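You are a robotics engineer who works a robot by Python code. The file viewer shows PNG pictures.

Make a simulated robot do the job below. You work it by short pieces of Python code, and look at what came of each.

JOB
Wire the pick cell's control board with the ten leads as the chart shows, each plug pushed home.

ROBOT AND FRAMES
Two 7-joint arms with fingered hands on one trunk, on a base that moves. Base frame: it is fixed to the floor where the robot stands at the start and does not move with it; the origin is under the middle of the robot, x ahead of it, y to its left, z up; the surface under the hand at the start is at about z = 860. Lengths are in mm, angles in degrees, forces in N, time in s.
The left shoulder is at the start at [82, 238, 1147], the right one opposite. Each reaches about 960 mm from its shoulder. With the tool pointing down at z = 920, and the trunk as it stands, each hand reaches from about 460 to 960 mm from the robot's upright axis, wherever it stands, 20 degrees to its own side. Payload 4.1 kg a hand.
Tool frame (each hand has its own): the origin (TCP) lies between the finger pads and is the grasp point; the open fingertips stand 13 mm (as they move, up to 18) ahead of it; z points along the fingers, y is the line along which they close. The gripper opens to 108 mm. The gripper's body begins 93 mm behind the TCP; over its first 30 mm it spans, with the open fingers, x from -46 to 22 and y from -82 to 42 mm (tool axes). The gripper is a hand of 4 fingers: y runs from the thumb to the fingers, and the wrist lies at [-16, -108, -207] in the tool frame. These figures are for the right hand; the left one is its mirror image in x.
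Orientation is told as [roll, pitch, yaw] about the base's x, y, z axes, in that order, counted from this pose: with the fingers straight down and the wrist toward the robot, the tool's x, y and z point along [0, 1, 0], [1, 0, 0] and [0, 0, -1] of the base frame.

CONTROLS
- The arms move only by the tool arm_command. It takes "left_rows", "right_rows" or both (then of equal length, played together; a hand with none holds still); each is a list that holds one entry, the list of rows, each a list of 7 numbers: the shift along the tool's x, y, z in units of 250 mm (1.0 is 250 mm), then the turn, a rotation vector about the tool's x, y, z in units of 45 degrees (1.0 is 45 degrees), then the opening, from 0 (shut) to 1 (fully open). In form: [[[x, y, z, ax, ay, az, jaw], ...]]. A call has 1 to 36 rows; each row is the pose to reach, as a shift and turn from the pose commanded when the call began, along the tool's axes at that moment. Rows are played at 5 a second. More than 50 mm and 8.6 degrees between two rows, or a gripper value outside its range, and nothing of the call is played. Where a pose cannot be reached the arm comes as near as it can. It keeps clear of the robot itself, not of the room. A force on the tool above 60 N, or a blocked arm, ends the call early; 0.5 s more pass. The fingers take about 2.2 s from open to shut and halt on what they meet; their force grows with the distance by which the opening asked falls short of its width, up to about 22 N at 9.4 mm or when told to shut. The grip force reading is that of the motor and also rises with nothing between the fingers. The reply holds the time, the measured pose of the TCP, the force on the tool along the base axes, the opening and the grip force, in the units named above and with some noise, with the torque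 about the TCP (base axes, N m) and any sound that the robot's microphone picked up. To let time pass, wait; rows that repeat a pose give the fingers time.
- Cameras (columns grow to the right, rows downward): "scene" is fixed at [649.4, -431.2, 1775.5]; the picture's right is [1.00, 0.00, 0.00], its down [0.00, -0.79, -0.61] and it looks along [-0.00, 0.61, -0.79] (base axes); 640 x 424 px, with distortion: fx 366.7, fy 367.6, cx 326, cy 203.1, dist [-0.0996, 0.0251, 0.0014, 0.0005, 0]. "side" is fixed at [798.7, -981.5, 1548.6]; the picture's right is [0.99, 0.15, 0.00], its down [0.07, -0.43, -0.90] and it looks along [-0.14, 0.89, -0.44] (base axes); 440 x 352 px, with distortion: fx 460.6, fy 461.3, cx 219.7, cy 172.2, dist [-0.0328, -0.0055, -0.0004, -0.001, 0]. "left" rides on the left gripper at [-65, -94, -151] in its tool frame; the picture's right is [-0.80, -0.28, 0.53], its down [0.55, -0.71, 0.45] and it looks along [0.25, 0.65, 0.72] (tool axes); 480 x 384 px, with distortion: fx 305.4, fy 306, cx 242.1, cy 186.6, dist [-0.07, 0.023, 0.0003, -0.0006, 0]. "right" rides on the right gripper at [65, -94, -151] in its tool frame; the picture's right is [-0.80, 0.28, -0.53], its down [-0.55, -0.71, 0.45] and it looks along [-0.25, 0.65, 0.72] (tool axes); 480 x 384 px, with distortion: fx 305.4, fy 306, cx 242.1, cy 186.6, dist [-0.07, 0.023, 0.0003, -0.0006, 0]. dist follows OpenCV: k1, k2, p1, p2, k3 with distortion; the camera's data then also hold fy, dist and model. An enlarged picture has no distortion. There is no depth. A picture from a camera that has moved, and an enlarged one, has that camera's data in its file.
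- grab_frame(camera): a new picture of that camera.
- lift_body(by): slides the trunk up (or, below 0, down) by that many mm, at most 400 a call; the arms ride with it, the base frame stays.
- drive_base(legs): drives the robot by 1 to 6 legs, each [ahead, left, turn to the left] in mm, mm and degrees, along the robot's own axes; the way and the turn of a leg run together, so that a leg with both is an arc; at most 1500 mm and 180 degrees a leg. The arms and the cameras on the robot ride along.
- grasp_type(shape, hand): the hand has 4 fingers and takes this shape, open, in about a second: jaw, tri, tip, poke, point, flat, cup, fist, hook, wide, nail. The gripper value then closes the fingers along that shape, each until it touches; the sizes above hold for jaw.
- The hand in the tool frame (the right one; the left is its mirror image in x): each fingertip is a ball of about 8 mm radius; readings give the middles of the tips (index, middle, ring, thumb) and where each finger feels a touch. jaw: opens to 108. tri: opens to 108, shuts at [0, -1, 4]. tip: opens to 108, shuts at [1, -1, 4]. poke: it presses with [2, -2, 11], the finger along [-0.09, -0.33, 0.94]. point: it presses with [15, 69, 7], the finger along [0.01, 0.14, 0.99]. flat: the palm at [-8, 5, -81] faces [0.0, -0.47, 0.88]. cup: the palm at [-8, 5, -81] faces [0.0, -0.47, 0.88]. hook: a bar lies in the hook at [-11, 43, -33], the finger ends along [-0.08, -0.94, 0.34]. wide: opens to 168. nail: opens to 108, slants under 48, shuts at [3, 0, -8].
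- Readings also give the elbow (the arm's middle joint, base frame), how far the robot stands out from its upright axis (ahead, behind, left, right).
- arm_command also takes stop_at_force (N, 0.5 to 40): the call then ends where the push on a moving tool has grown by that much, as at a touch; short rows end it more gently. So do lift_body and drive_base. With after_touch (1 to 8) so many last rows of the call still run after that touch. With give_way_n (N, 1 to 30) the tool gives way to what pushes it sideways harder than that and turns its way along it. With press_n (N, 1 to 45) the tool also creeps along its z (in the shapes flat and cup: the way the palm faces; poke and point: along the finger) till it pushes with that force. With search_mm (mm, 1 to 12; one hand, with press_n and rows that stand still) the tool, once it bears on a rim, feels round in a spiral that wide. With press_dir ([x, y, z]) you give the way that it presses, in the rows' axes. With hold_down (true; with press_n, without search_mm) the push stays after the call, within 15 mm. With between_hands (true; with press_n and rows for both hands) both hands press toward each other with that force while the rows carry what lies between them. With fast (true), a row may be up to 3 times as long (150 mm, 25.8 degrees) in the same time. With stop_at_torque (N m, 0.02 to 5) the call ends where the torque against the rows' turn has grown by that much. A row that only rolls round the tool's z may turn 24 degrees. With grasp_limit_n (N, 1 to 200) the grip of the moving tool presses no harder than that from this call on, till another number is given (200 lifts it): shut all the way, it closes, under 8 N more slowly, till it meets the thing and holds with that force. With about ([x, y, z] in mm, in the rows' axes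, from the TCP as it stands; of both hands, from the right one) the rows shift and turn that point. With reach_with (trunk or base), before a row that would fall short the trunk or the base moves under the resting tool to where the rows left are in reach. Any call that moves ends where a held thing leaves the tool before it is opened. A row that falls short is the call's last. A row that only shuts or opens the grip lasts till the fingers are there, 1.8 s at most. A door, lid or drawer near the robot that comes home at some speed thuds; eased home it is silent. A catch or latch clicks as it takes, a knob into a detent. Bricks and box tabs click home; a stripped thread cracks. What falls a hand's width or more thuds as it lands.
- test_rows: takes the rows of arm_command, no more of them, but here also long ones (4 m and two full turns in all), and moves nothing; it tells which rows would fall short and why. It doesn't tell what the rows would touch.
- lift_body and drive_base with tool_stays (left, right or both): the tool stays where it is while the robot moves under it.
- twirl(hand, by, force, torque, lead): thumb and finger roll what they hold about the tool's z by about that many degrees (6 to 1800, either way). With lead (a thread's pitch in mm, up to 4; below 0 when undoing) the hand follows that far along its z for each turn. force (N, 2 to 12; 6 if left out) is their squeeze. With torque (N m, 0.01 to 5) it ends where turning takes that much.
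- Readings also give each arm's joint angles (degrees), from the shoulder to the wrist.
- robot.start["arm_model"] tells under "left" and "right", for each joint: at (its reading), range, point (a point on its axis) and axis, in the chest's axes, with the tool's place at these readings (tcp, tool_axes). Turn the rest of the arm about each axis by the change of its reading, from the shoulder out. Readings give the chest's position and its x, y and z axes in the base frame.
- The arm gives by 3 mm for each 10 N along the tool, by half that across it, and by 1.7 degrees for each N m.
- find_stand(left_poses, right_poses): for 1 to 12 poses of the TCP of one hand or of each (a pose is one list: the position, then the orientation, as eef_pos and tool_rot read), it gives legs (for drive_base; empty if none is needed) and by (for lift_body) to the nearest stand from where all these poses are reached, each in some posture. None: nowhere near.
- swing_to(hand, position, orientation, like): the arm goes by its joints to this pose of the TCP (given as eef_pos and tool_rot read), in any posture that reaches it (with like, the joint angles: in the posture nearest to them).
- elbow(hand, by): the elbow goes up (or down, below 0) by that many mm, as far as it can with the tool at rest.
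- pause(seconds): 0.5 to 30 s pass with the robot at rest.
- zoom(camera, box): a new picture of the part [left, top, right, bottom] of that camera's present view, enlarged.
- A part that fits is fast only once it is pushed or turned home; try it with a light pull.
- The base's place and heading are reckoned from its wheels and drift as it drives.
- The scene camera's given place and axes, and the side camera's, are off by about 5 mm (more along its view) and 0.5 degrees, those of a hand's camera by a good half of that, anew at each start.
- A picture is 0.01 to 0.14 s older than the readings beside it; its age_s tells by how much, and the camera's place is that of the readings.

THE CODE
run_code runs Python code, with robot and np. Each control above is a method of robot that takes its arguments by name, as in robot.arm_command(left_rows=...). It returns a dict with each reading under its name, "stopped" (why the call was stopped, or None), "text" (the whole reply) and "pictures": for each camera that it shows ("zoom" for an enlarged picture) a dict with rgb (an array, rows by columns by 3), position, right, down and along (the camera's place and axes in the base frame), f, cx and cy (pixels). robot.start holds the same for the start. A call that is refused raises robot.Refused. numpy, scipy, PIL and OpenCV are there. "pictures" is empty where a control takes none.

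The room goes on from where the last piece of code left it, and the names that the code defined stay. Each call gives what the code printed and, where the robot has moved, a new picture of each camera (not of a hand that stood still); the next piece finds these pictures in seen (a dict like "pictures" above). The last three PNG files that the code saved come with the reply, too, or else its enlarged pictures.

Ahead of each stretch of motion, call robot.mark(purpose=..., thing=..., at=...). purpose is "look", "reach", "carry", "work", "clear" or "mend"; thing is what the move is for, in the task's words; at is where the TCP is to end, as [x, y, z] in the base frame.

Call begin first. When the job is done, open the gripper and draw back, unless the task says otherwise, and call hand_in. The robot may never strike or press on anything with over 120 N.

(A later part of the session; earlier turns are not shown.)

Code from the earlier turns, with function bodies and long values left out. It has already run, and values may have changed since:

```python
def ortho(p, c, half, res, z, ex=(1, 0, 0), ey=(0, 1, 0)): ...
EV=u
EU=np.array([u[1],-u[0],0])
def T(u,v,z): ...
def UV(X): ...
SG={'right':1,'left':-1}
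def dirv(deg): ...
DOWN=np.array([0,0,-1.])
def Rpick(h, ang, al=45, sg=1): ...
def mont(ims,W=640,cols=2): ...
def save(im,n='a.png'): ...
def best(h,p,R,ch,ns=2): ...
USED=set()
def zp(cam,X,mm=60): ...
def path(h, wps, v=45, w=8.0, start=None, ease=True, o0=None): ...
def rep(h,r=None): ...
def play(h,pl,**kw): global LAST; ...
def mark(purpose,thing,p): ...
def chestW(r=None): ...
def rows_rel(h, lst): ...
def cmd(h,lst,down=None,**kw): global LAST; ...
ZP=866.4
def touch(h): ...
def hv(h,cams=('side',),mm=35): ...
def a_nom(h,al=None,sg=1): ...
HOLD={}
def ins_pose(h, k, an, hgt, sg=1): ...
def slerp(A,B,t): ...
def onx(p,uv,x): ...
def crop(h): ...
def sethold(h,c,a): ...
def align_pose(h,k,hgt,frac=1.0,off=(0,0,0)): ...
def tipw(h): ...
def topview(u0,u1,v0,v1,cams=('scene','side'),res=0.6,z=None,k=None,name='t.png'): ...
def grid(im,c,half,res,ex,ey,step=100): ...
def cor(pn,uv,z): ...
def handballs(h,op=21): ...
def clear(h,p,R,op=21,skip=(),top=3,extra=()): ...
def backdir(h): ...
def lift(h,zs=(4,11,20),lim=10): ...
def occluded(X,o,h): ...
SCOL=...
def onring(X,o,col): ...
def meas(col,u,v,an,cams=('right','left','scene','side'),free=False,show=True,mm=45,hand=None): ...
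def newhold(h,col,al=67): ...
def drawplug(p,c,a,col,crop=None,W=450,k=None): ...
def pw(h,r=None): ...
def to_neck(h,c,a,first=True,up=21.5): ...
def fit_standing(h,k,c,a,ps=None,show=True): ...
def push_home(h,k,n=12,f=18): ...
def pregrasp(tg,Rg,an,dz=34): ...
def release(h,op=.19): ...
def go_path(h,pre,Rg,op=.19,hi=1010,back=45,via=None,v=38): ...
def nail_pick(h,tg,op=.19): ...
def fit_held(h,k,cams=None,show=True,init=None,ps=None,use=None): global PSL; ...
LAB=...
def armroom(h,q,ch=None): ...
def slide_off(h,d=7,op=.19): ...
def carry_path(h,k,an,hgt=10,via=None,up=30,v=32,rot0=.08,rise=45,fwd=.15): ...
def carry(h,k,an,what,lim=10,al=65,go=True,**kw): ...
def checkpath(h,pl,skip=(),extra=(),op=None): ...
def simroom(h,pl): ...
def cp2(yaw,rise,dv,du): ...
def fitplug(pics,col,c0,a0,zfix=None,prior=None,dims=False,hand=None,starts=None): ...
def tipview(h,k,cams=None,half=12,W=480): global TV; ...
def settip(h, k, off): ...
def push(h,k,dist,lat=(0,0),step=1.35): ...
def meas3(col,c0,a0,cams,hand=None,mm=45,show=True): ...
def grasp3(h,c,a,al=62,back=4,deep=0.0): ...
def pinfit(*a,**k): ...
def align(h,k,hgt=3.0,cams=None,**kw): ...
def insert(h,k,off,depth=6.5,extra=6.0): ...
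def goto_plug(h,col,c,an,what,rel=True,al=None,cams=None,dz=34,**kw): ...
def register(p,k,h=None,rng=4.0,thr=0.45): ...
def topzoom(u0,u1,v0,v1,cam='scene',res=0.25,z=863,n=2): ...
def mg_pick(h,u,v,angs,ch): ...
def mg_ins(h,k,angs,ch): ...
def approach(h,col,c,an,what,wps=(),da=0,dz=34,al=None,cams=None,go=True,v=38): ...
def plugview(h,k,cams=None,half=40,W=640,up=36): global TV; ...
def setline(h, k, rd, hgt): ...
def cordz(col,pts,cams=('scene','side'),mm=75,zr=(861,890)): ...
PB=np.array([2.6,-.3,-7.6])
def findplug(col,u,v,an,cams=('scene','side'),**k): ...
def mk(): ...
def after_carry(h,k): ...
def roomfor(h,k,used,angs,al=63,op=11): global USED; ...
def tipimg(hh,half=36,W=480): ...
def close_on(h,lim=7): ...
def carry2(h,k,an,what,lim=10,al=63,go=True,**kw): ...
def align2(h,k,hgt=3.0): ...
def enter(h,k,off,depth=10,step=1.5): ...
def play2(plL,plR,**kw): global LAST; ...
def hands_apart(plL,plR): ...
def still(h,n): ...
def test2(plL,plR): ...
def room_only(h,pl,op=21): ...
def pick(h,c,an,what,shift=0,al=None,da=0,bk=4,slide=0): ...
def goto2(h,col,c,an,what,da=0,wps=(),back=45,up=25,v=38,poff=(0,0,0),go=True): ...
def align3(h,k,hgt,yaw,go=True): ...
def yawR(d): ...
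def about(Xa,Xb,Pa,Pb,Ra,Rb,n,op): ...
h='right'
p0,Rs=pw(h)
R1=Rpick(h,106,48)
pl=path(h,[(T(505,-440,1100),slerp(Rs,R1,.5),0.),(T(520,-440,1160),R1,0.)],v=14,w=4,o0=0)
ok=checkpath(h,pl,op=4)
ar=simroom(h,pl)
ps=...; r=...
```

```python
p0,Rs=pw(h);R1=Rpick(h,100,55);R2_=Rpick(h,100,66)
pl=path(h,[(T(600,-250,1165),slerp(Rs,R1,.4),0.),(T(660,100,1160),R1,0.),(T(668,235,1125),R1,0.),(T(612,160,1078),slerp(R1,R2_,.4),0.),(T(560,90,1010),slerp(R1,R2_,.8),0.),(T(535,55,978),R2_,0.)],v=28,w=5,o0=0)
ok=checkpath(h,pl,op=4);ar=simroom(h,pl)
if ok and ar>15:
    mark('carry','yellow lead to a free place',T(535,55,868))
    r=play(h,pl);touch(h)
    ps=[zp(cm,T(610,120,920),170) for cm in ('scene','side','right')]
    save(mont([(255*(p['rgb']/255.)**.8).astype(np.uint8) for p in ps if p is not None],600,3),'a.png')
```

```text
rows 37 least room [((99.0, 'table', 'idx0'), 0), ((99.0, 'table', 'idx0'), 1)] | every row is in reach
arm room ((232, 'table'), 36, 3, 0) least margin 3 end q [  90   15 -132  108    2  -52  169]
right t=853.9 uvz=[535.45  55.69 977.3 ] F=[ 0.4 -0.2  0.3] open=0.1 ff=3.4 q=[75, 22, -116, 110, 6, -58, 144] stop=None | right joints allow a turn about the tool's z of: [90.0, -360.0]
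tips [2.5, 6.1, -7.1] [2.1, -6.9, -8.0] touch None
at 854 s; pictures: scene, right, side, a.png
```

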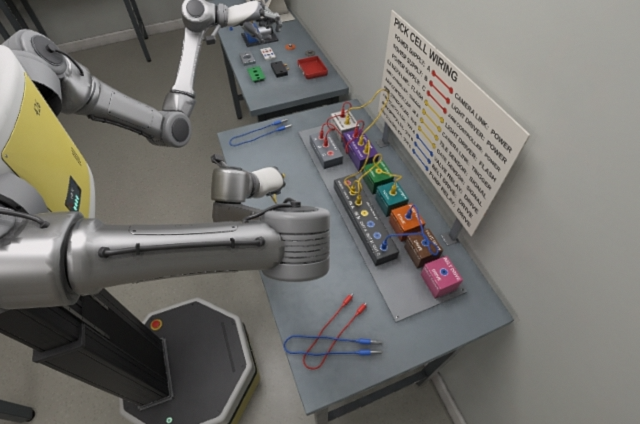

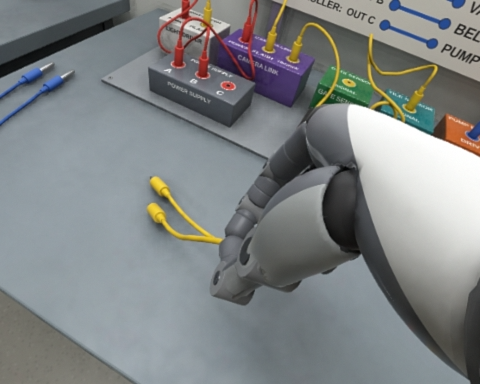

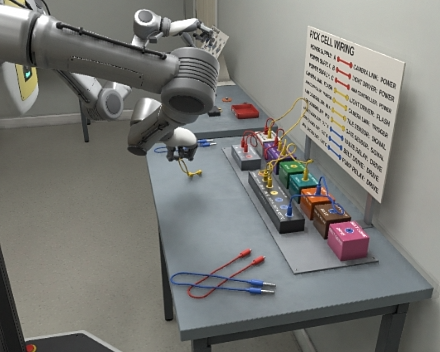

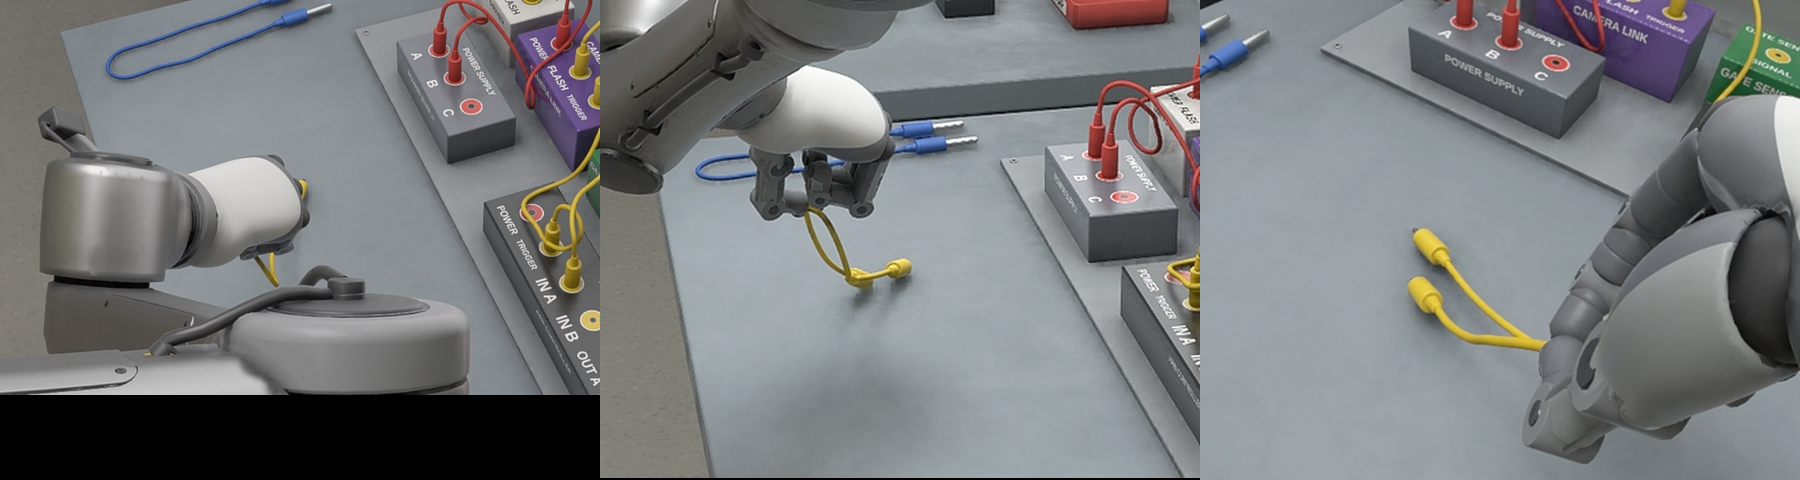

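```python
c0,A0=chestW();print(c0)
for dz in (0,-60,-110,-170):
    ch_=(c0+[0,0,dz],A0)
    print(dz,'R:',{k:mg_ins('right',k,(-20,5),ch_) for k in('AC_P','IN_B','OUT_B','GATE','VALVE','BELT')},'B3',mg_pick('right',640,-445,(5,20),ch_),'Y',mg_pick('right',600,130,(70,),ch_),mg_pick('right',640,170,(55,),ch_))
    print('    L:',{k:mg_ins('left',k,(25,-5),ch_) for k in('PS_C','AC_P','OUT_A')},'B1',mg_pick('left',688,410,(2,-10),ch_))
```

```text
[  82.91  -51.85 1414.1 ]
0 R: {'AC_P': [25, 34], 'IN_B': [44, 50], 'OUT_B': [55, 52], 'GATE': [-1, -1], 'VALVE': [44, 45], 'BELT': [48, 38]} B3 (47, 20) Y (18, 70) (5, 55)
    L: {'PS_C': [65, 63], 'AC_P': [56, 54], 'OUT_A': [37, 37]} B1 (48, -10)
-60 R: {'AC_P': [31, 39], 'IN_B': [49, 56], 'OUT_B': [59, 58], 'GATE': [22, 24], 'VALVE': [57, 60], 'BELT': [57, 55]} B3 (41, 20) Y (21, 70) (9, 55)
    L: {'PS_C': [65, 67], 'AC_P': [61, 61], 'OUT_A': [42, 48]} B1 (46, -10)
-110 R: {'AC_P': [35, 43], 'IN_B': [52, 57], 'OUT_B': [54, 64], 'GATE': [28, 31], 'VALVE': [64, 67], 'BELT': [63, 58]} B3 (33, 20) Y (22, 70) (11, 55)
    L: {'PS_C': [57, 70], 'AC_P': [55, 64], 'OUT_A': [45, 54]} B1 (38, -10)
-170 R: {'AC_P': [38, 48], 'IN_B': [53, 60], 'OUT_B': [46, 56], 'GATE': [33, 38], 'VALVE': [66, 64], 'BELT': [69, 60]} B3 (24, 20) Y (24, 70) (14, 55)
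    L: {'PS_C': [48, 61], 'AC_P': [47, 57], 'OUT_A': [49, 58]} B1 (32, -10)
at 854 s; pictures: none, as the robot has not moved
```

```python
p0,Rs=pw(h);mark('carry','yellow lead to a free place',T(535,-15,868))
r=play(h,path(h,[(T(535,-15,968),Rs,0.)],v=22,w=5,o0=0))
r=robot.lift_body(by=-(pw(h)[0][2]-868));LAST=r;rep('right');rep('left')
ps=[zp(cm,T(590,70,870),130) for cm in ('scene','side','right')]
save(mont([(255*(p['rgb']/255.)**.8).astype(np.uint8) for p in ps if p is not None],600,3),'a.png')
```

```text
right t=855.2 uvz=[536.96 -13.01 966.5 ] F=[-0.3  0.5 -0.5] open=0.1 ff=3.6 q=[72, 31, -118, 113, -2, -55, 144] stop=None | right joints allow a turn about the tool's z of: [90.0, -360.0]
right t=857.1 uvz=[536.89 -14.59 869.9 ] F=[ 0.1 -0.8 -0.2] open=0.1 ff=3.8 q=[72, 31, -118, 114, -2, -55, 145] stop=None | 
left t=857.1 uvz=[ 699.19  419.8  1132.8 ] F=[ 0.2 -0.4  0.4] open=21.7 ff=0.1 q=[27, 15, 56, 100, -130, 78, 123] stop=None |
at 857 s; pictures: scene, right, left, side, a.png
```

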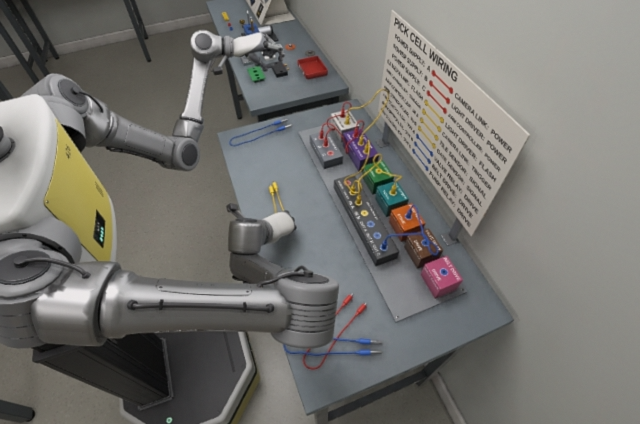

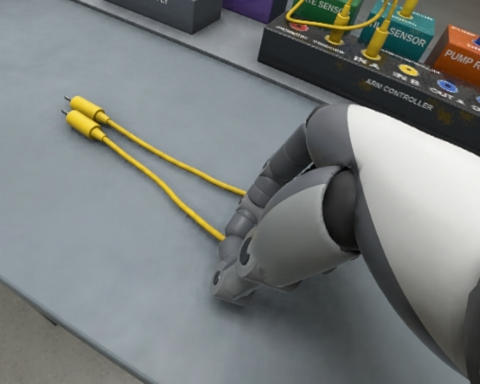

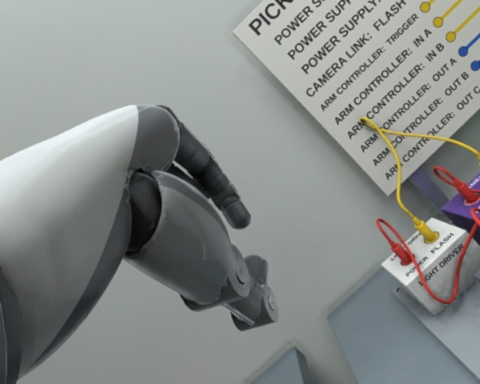

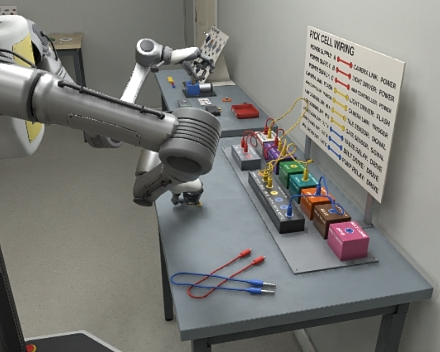

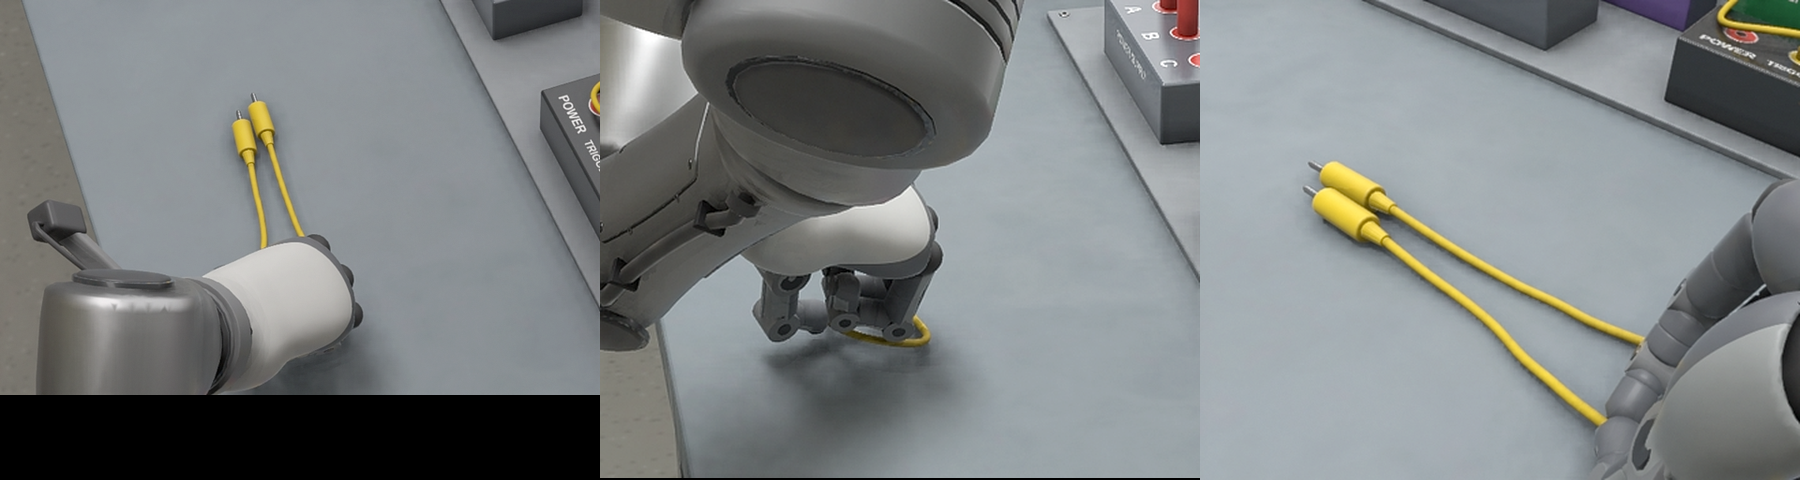

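```python
p=zp(h,T(570,80,863),95);cT=T(570,80,863);half=(110,70);save(grid(ortho(p,cT,half,.3,863,-EV,EU),cT,half,.3,-EV,EU,25),'t.png')
p0,Rs=pw(h);mark('mend','yellow plugs lying side by side',T(522,62,863.5))
cmd(h,[((0,0,-3),.1),((0,0,-5.5),.1)],grasp_limit_n=200)
pl=path(h,[(T(533,20,864),Rs,.1),(T(522,62,864),Rs,.1)],v=12,w=5)
if checkpath(h,pl,op=11):
    r=play(h,pl);touch(h)
    p=zp(h,T(560,120,863),75);cT=T(560,110,863);half=(90,70);save(grid(ortho(p,cT,half,.3,863,-EV,EU),cT,half,.3,-EV,EU,25),'m.png')
```

```text
right t=858.2 uvz=[536.99 -13.77 863.9 ] F=[0.3 0.3 1.1] open=11.3 ff=0.0 q=[72, 31, -118, 113, -2, -54, 145] stop=None | right joints allow a turn about the tool's z of: [90.0, -360.0]
rows 8 least room [((5.7, 'table', 'th1'), 0), ((5.7, 'table', 'th1'), 1)] | every row is in reach
right t=860.1 uvz=[521.05  62.82 863.2 ] F=[-0.2  0.  -0.7] open=11.9 ff=0.0 q=[72, 20, -116, 108, 4, -59, 144] stop=None | right joints allow a turn about the tool's z of: [90.0, -360.0]
tips [2.2, 14.3, -7.2] [1.2, -14.4, -9.4] touch None
at 860 s; pictures: scene, right, side, t.png, m.png
```

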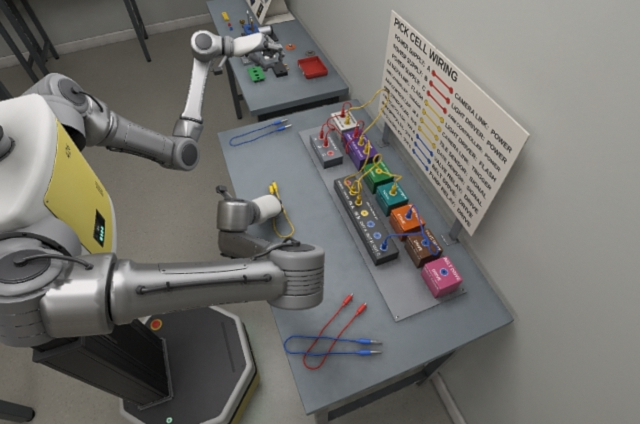

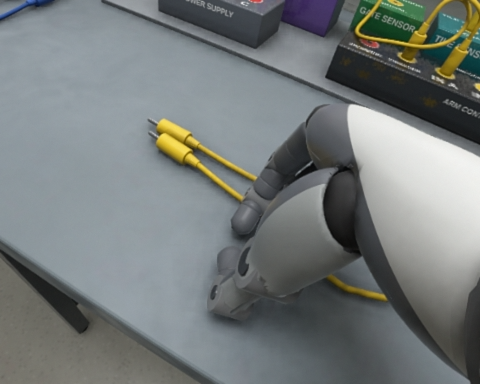

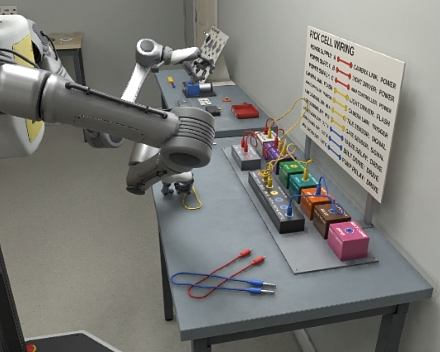

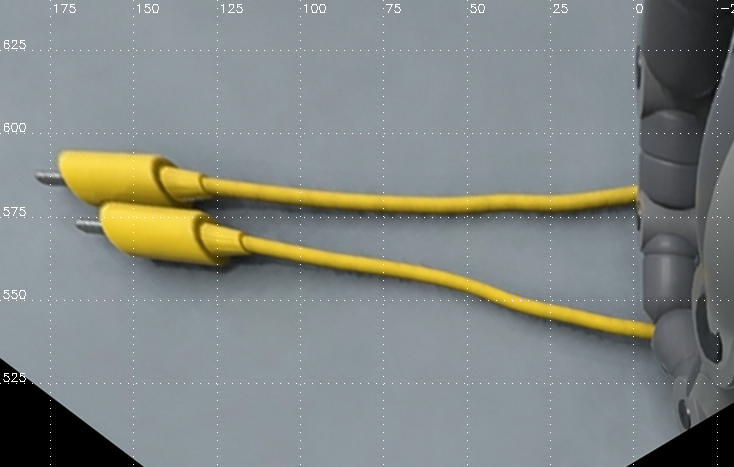

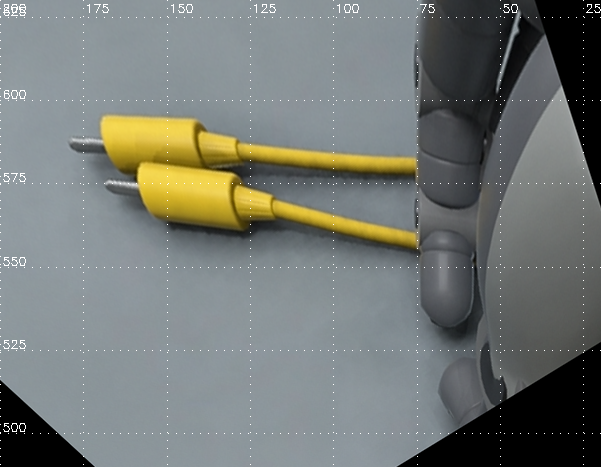

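```python
p0,Rs=pw(h);R1=Rpick(h,88,64);tg=T(560.5,93,870.5)-R1@PB
mark('mend','yellow plugs lying side by side',tg)
pl=path(h,[(T(532,70,878),slerp(Rs,R1,.4),.08),(tg+[0,0,14]+T(-4,-3,0),slerp(Rs,R1,.9),.08),(tg+[0,0,1.5],R1,.08)],v=12,w=5)
if checkpath(h,pl,op=9):
    r=play(h,pl);e=tg-pw(h)[0];print('err',UV(e))
    r=cmd(h,[((e[0]*.5,e[1]*.5,-2.5),.08)]*4,down=DOWN,press_n=3);touch(h)
    r=cmd(h,[((0,0,0),0.0)]*3,down=DOWN,press_n=2.5,grasp_limit_n=7);touch(h)
    r=play(h,path(h,[(pw(h)[0]+T(-12,0,4),R1,0.),(pw(h)[0]+T(-42,2,4),R1,0.)],v=10,w=5,o0=0))
    p=zp(h,T(555,130,863),75);cT=T(555,120,863);half=(90,70);save(grid(ortho(p,cT,half,.3,866,-EV,EU),cT,half,.3,-EV,EU,25),'m.png')
```

```text
rows 8 least room [((5.3, 'table', 'th1'), 7), ((8.3, 'table', 'th1'), 6)] | every row is in reach
right t=862.2 uvz=[561.99  92.21 864.3 ] F=[ 0.3  0.2 -0.3] open=8.9 ff=0.0 q=[71, 15, -112, 101, 9, -64, 149] stop=None | right joints allow a turn about the tool's z of: [100.0, -360.0]
err [-1.16  1.78 -1.77]
right t=863.1 uvz=[560.77  93.21 861.3 ] F=[0.9 0.3 3.4] open=9.8 ff=0.0 q=[70, 15, -112, 100, 8, -64, 149] stop=None | left_mean force: [-0.15, -0.47, 0.02] ; right_mean force: [0.02, 0.07, 1.14] ; right_touch: [[-1.2, 8.2, -0.1], -, -, [-4.0, -6.9, -0.7]] ; right joints allow a turn about the tool's z of: [100.0, -360.0]
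tips [3.0, 11.9, -8.5] [1.4, -13.3, -8.6] touch [[-1.2, 8.2, -0.1], None, None, [-4.0, -6.9, -0.7]]
right t=864.2 uvz=[559.8   93.48 862.7 ] F=[-0.9 -0.4  3.2] open=0.0 ff=7.2 q=[70, 15, -112, 101, 8, -64, 149] stop=None | left_mean force: [-0.09, 0.29, -0.15] ; right_mean force: [0.17, -0.39, 3.28] ; right_touch: [[-1.9, 4.0, 0.9], -, -, [-3.3, -0.7, 0.7]] ; right joints allow a turn about the tool's z of: [100.0, -360.0]
tips [2.9, 7.2, -5.8] [1.6, -6.6, -6.7] touch [[-1.9, 4.0, 0.9], None, None, [-3.3, -0.7, 0.7]]
right t=865.9 uvz=[518.18  96.37 864.1 ] F=[ 1.1  0.2 -0.5] open=0.0 ff=3.7 q=[66, 14, -110, 105, 7, -72, 147] stop=None | right joints allow a turn about the tool's z of: [80.0, -70.0]
at 866 s; pictures: scene, right, side, m.png
```

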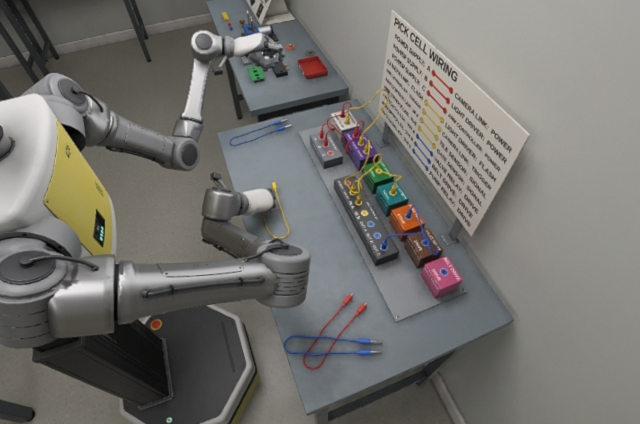

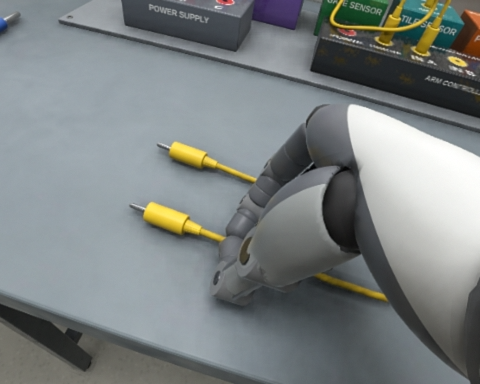

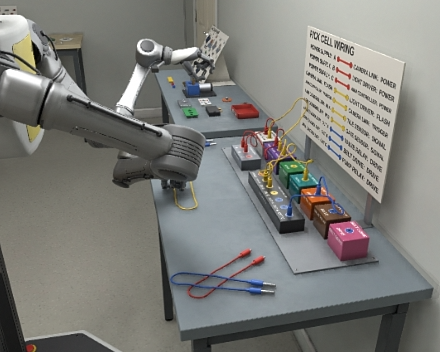

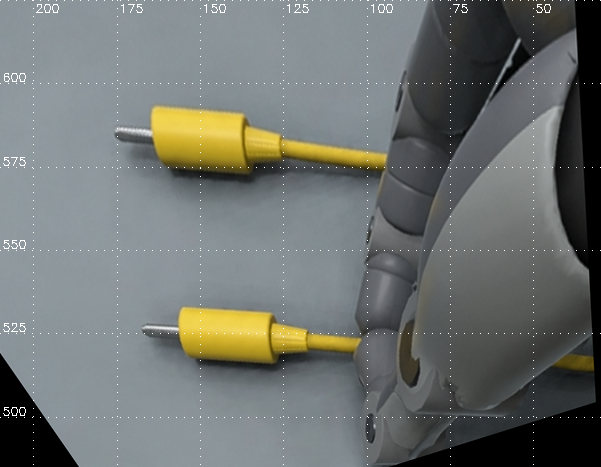

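```python
mark('reach','yellow lead, first plug',T(524,138,863))
cmd(h,[((0,0,1),.19)],grasp_limit_n=200)
cy,any_=meas('Y',524.5,142,88,cams=(h,),hand=h,show=False)
ok=pick(h,cy,any_,'yellow lead, first plug',shift=0,al=62,da=0);print(ok);hv(h)
for a in (0,8,15):
    newhold(h,'Y',63);p,R=ins_pose(h,'IN_B',a,-14);print(a,clear(h,p,R,op=11,top=3),round(best(h,p,R,chestW())[0]))
```

```text
right t=867.4 uvz=[518.08  96.41 865.7 ] F=[-0.3 -0.6  0.4] open=19.8 ff=0.0 q=[66, 14, -110, 106, 7, -72, 147] stop=None | right joints allow a turn about the tool's z of: [80.0, -70.0]
plug [524.32 140.   866.4 ] ang 86.9 az -0.00 {'right': '52/52'}
room [(4.7, 'table', 'th1'), (165.6, 'plate', 'idx2'), (186.6, 'PS', 'idx2')]
path room (7.7, 'table', 'th1')
right t=868.7 uvz=[525.96 136.76 864.9 ] F=[-0.3  0.2  0.5] open=19.8 ff=0.1 q=[65, 9, -106, 100, 9, -71, 146] stop=None | right joints allow a turn about the tool's z of: [80.0, -360.0]
err [-1.54  1.44 -1.85]
right t=869.7 uvz=[524.68 137.9  861.  ] F=[ 0.1 -0.3  4.1] open=20.7 ff=0.0 q=[65, 9, -106, 99, 8, -71, 146] stop=None | left_mean force: [0.05, -0.02, 0.03] ; right_mean force: [0.28, -0.41, 3.67] ; right_touch: [[-2.7, 14.5, 0.6], -, -, [-5.3, -12.8, -0.5]] ; right joints allow a turn about the tool's z of: [80.0, -360.0]
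tips [1.3, 18.1, -7.8] [1.6, -17.6, -8.8] touch [[-2.7, 14.5, 0.6], None, None, [-5.3, -12.8, -0.5]]
err [-0.26  0.3   2.05]
right t=871.0 uvz=[523.75 139.11 860.6 ] F=[ 0.2 -0.2  1.3] open=10.2 ff=4.4 q=[65, 9, -107, 99, 8, -71, 146] stop=None | left_mean force: [-0.05, 0.16, -0.3] ; right_mean force: [0.39, -0.1, 2.98] ; right_touch: [[1.7, 7.3, -7.0], -, -, [1.6, -6.4, -8.2]] ; right joints allow a turn about the tool's z of: [80.0, -360.0]
tips [3.6, 12.3, -7.7] [1.4, -12.4, -8.9] touch [[1.7, 7.3, -7.0], None, None, [1.6, -6.4, -8.2]]
True
0 [(4.5, 'IN_A', 'idx1'), (7.2, 'IN_An', 'mid1'), (8.3, 'AC', 'th0')] 56
8 [(8.3, 'AC', 'th0'), (8.8, 'IN_A', 'idx1'), (12.2, 'IN_An', 'mid1')] 52
15 [(8.3, 'AC', 'th0'), (12.6, 'IN_A', 'idx1'), (16.2, 'IN_An', 'idx1')] 56
at 871 s; pictures: scene, right, side, h.png
```

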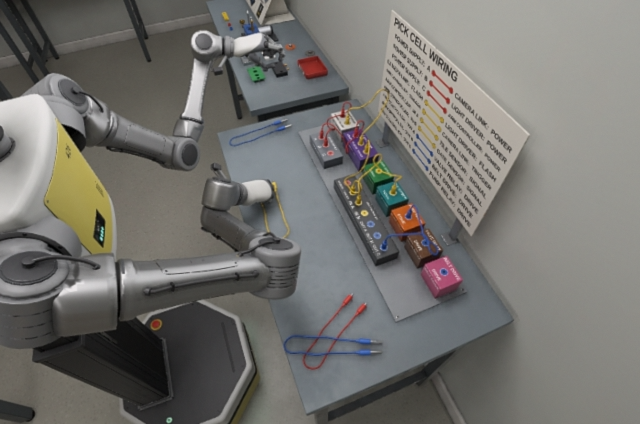

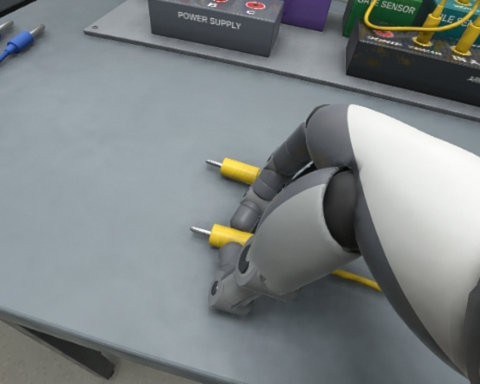

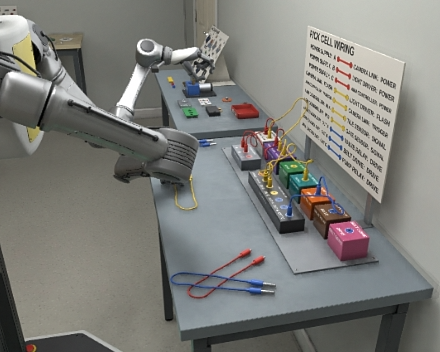

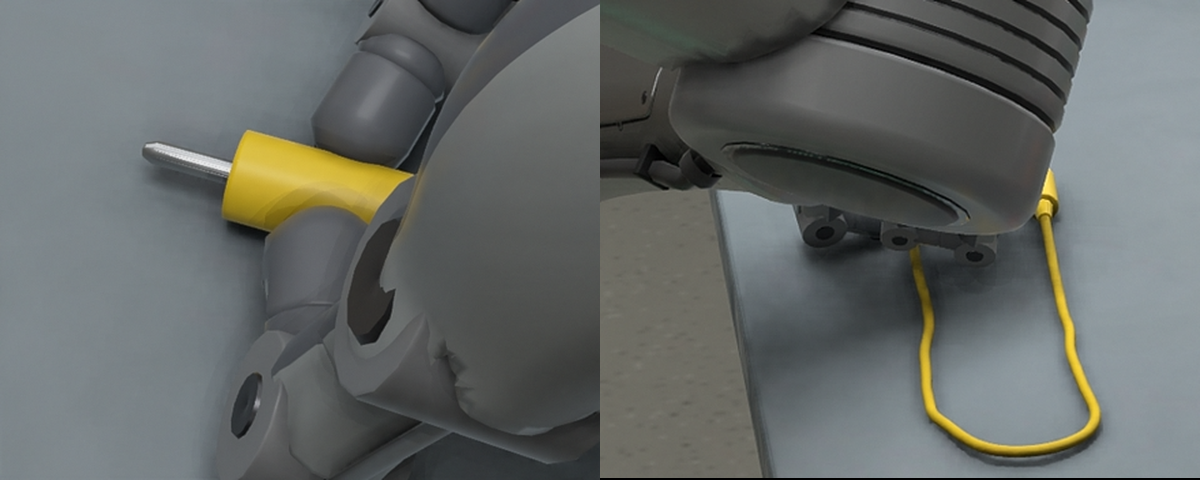

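```python
def carry3(h,k,an,what,wps,lim=12,al=63,v=28,go=True,hgt=10):
    newhold(h,SCOL[k],al);HOLD[h]['a']=a_nom(h,al);HOLD[h]['c']=np.array([1.0*SG[h],-.3,-5.8])+3.5*HOLD[h]['a']
    ph,Ri=ins_pose(h,k,an,hgt);p0,Rs=pw(h);w=[(T(*x[:3]),slerp(Rs,Ri,x[3])) for x in wps]
    pl=[(p0+[0,0,4],Rs,0.),(p0+[0,0,11],Rs,0.)]+path(h,w+[(ph+[0,0,15]+(w[-1][0]-ph)*[.15,.15,0],slerp(Rs,Ri,.96)),(ph,Ri)],v=v,w=7,start=(p0+[0,0,11],Rs),o0=0)
    ok=checkpath(h,pl[2:],op=11);ar=simroom(h,pl)
    if not go or not ok or ar<15: print('NOT MOVED');return False
    mark('carry',what+' to '+LAB[k],ph);r=play(h,pl,grasp_limit_n=lim);return after_carry(h,k)
carry3(h,'IN_B',10,'yellow lead',[(540,135,935,.08),(640,100,1005,.4),(725,-30,1000,.75)])
topview(460,860,-200,260,cams=('scene','side'),res=0.7)
```

```text
rows 21 least room [((13.3, 'IN_An', 'idx1'), 20), ((17.2, 'IN_An', 'idx1'), 19)] | every row is in reach
arm room ((118, 'AC'), 22, 20, 0) least margin 19 end q [  86   31 -127   71  -76  -30  115]
right t=876.7 uvz=[802.56 -80.05 942.  ] F=[0.4 0.1 0.2] open=6.6 ff=5.5 q=[83, 33, -122, 71, -80, -27, 114] stop=None | right_touch: [[1.9, 7.1, -5.9], -, -, [0.6, -4.7, -6.1]] ; right joints allow a turn about the tool's z of: [200.0, -50.0]
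tips [3.6, 12.3, -7.7] [1.9, -12.3, -8.1] touch [[1.9, 7.1, -5.9], None, None, [0.6, -4.7, -6.1]]
reg [ 1.08 -1.38 -0.35] 0.2862545715865926
tip expected [ 2.68 -1.74  6.87]
right right= [ 0.66 -0.75  0.  ] px/mm 10.0
side right= [ 0.94 -0.34 -0.  ] px/mm 10.0
at 877 s; pictures: scene, right, side, m.png, t.png
```

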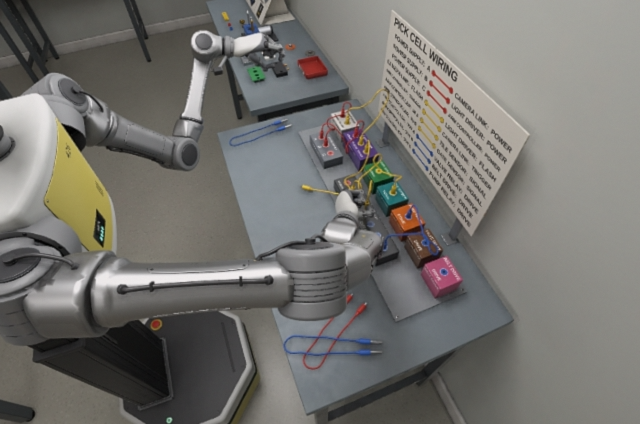

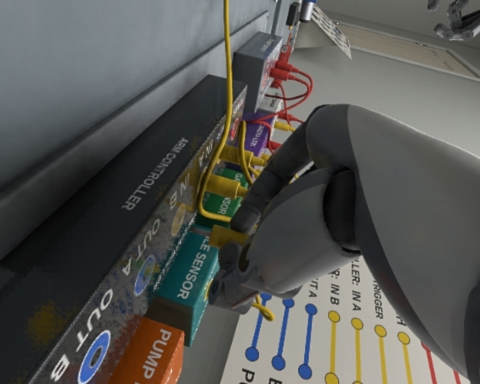

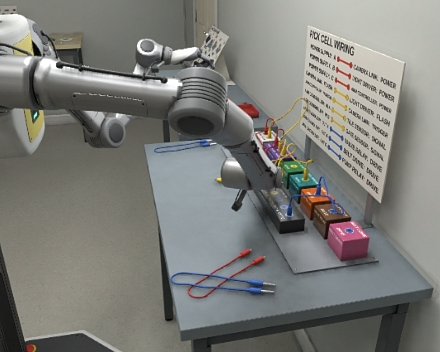

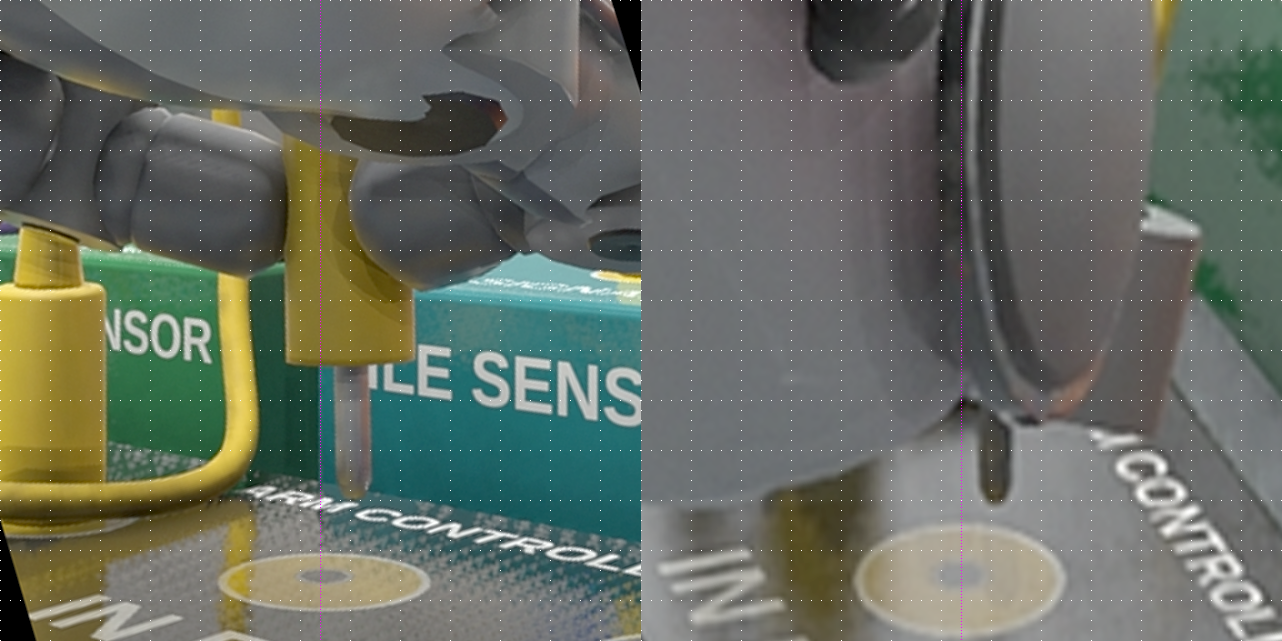

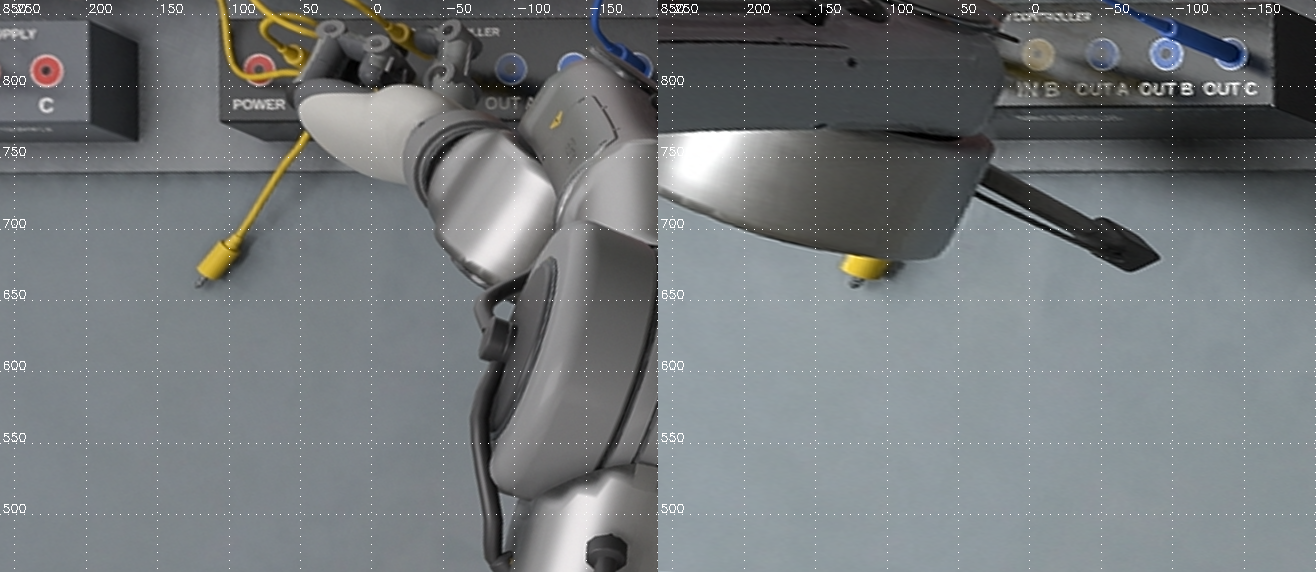

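```python
setline('right','IN_B',{'right':(3.0,1.0),'side':(3.4,1.5)},7.8); align2('right','IN_B',2.8)
```

```text
tip [ 3.19 -1.18  7.8 ] tilt [1.64 0.12] held [ 3.45  0.54 -4.9 ] [ 0.88 -0.01  0.48]
room [(12.1, 'IN_An', 'idx1'), (12.9, 'IN_A', 'idx1')]
right t=877.6 uvz=[801.09 -79.71 937.05] F=[ 0.6  0.6 -0.2] open=6.6 ff=5.7 q=[83, 32, -122, 70, -81, -26, 116] stop=None | right_touch: [[2.1, 7.2, -6.3], -, -, [1.3, -5.1, -6.8]] ; right joints allow a turn about the tool's z of: [200.0, -50.0]
tips [3.6, 12.3, -7.7] [1.9, -12.3, -8.1] touch [[2.1, 7.2, -6.3], None, None, [1.3, -5.1, -6.8]]
reg [ 1.14 -1.37 -0.06] 0.3165456955514618
tip expected [-0.05  0.42  3.65]
right right= [ 0.66 -0.75  0.  ] px/mm 12.8
side right= [ 0.94 -0.34 -0.  ] px/mm 12.8
at 878 s; pictures: scene, right, side, m.png
```

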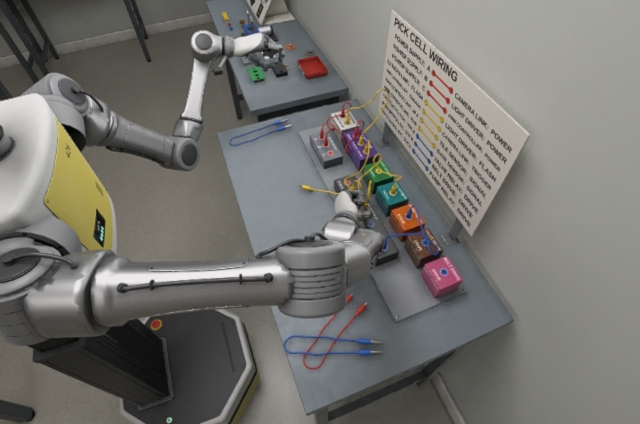

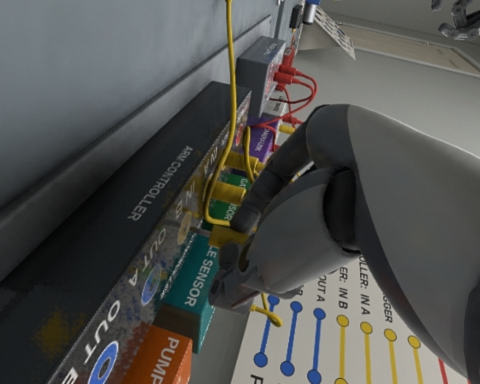

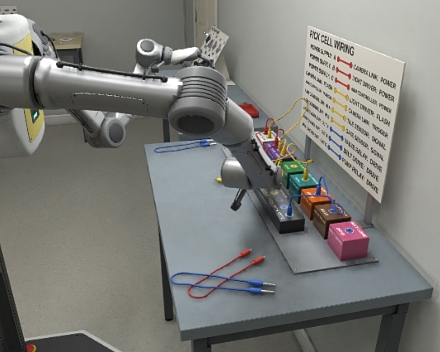

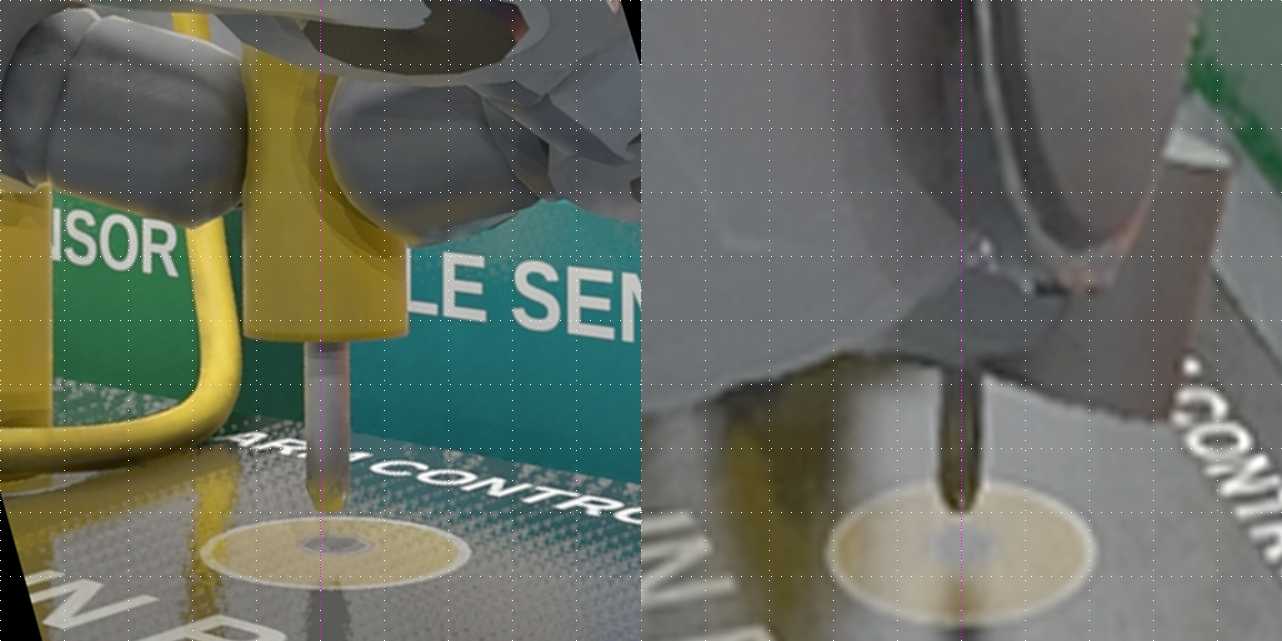

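```python
import inspect
enter('right','IN_B',(0.25,0.7,3.0),depth=6.5)
```

```text
right t=879.5 uvz=[801.25 -79.66 927.39] F=[ 0.8 -0.2  3.6] open=8.1 ff=11.5 q=[82, 32, -122, 69, -82, -26, 116] stop=None | right_touch: [[1.8, 7.0, -7.8], -, -, [0.7, -4.8, -6.5]] ; right joints allow a turn about the tool's z of: [200.0, -50.0]
tips [3.6, 12.3, -7.7] [2.3, -10.4, -9.1] touch [[1.8, 7.0, -7.8], None, None, [0.7, -4.8, -6.5]]
tip expected [ 0.05  0.46 -6.3 ]
right right= [ 0.66 -0.75  0.  ] px/mm 12.8
side right= [ 0.94 -0.34 -0.  ] px/mm 12.8
at 879 s; pictures: scene, right, side, m.png
```

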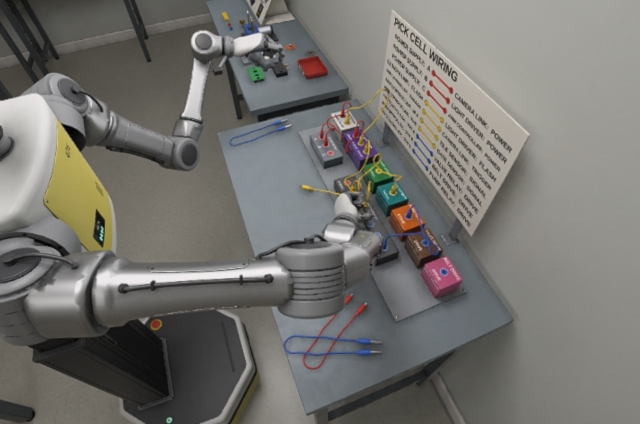

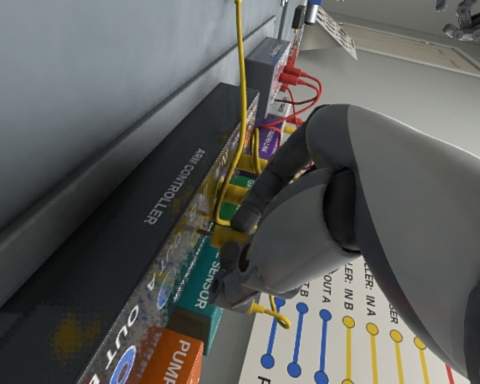

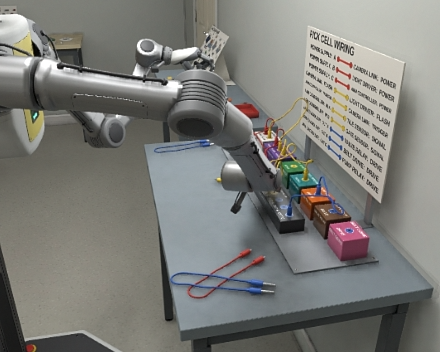

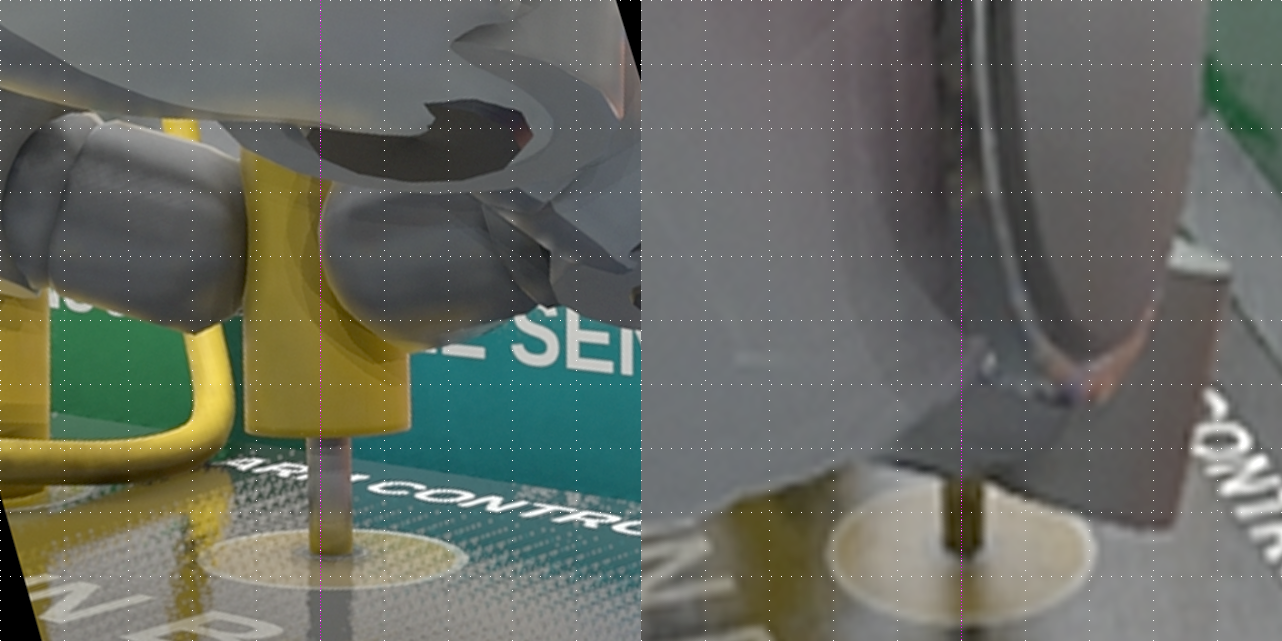

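```python
ok=push('right','IN_B',15.5,lat=(0,0),step=1.4);print(ok)
if ok: USED.add('IN_B')
```

```text
room [(5.4, 'AC', 'th0'), (8.3, 'IN_A', 'idx1'), (9.2, 'IN_An', 'mid1')]
right t=882.8 uvz=[800.44 -80.1  918.09] F=[-1.6 -2.1 14. ] open=7.4 ff=22.0 q=[81, 30, -123, 68, -82, -27, 118] stop=None | right_touch: [[4.5, 6.0, -5.9], -, -, [2.8, -6.3, -6.2]] ; right joints allow a turn about the tool's z of: [200.0, -50.0] ; heard: snap
tips [4.4, 10.0, -7.8] [2.3, -10.4, -9.1] touch [[4.5, 6.0, -5.9], None, None, [2.8, -6.3, -6.2]]
right right= [ 0.66 -0.75  0.  ] up= [0.12 0.11 0.99] px/mm 12.5
side right= [ 0.94 -0.34 -0.  ] up= [0.16 0.44 0.88] px/mm 12.5
True
at 883 s; pictures: scene, right, side, m.png
```

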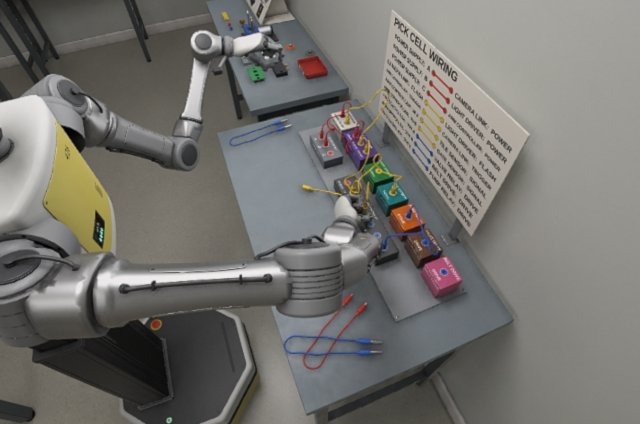

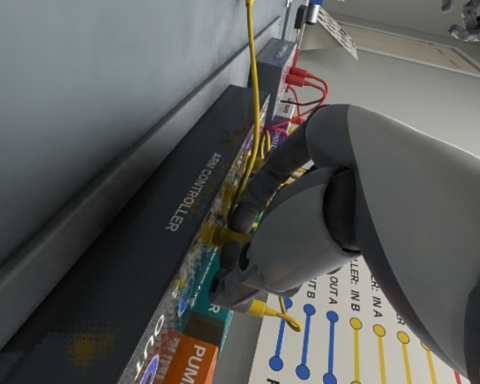

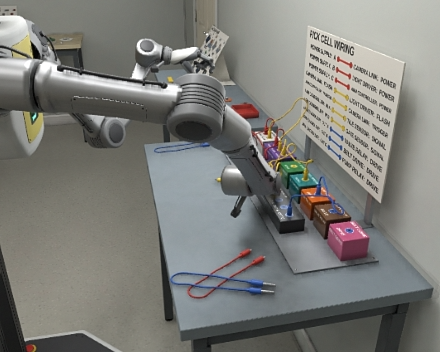

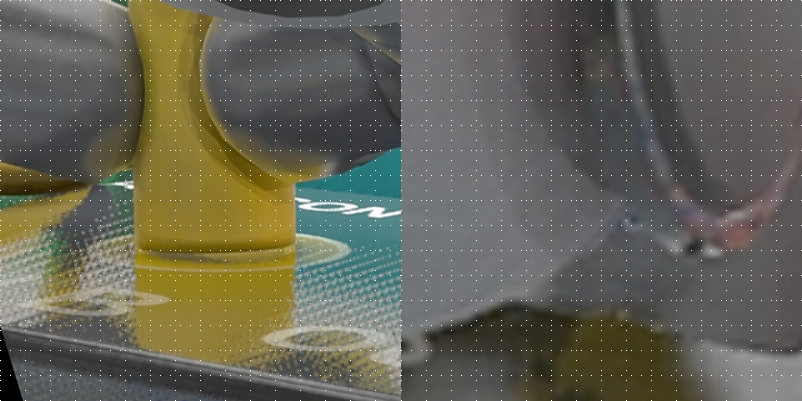

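```python
c0=T(678,108,ZP+3)
c,a=meas3('Y',c0,dirv(145),('scene','side','left','right'),show=False)
print(c,a)
ims=[]
for cm in ('scene','side'):
    p=zp(cm,c,60);ims.append(drawplug(p,c,a,'Y'))
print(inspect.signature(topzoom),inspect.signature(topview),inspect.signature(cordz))
save(mont(ims,600,2),'m.png')
```

```text
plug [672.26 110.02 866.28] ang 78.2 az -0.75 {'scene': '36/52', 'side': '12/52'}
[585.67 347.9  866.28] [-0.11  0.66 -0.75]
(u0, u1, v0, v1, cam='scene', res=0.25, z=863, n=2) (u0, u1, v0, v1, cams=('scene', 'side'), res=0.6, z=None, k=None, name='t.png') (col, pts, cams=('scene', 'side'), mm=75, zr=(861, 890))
at 883 s; pictures: m.png
```

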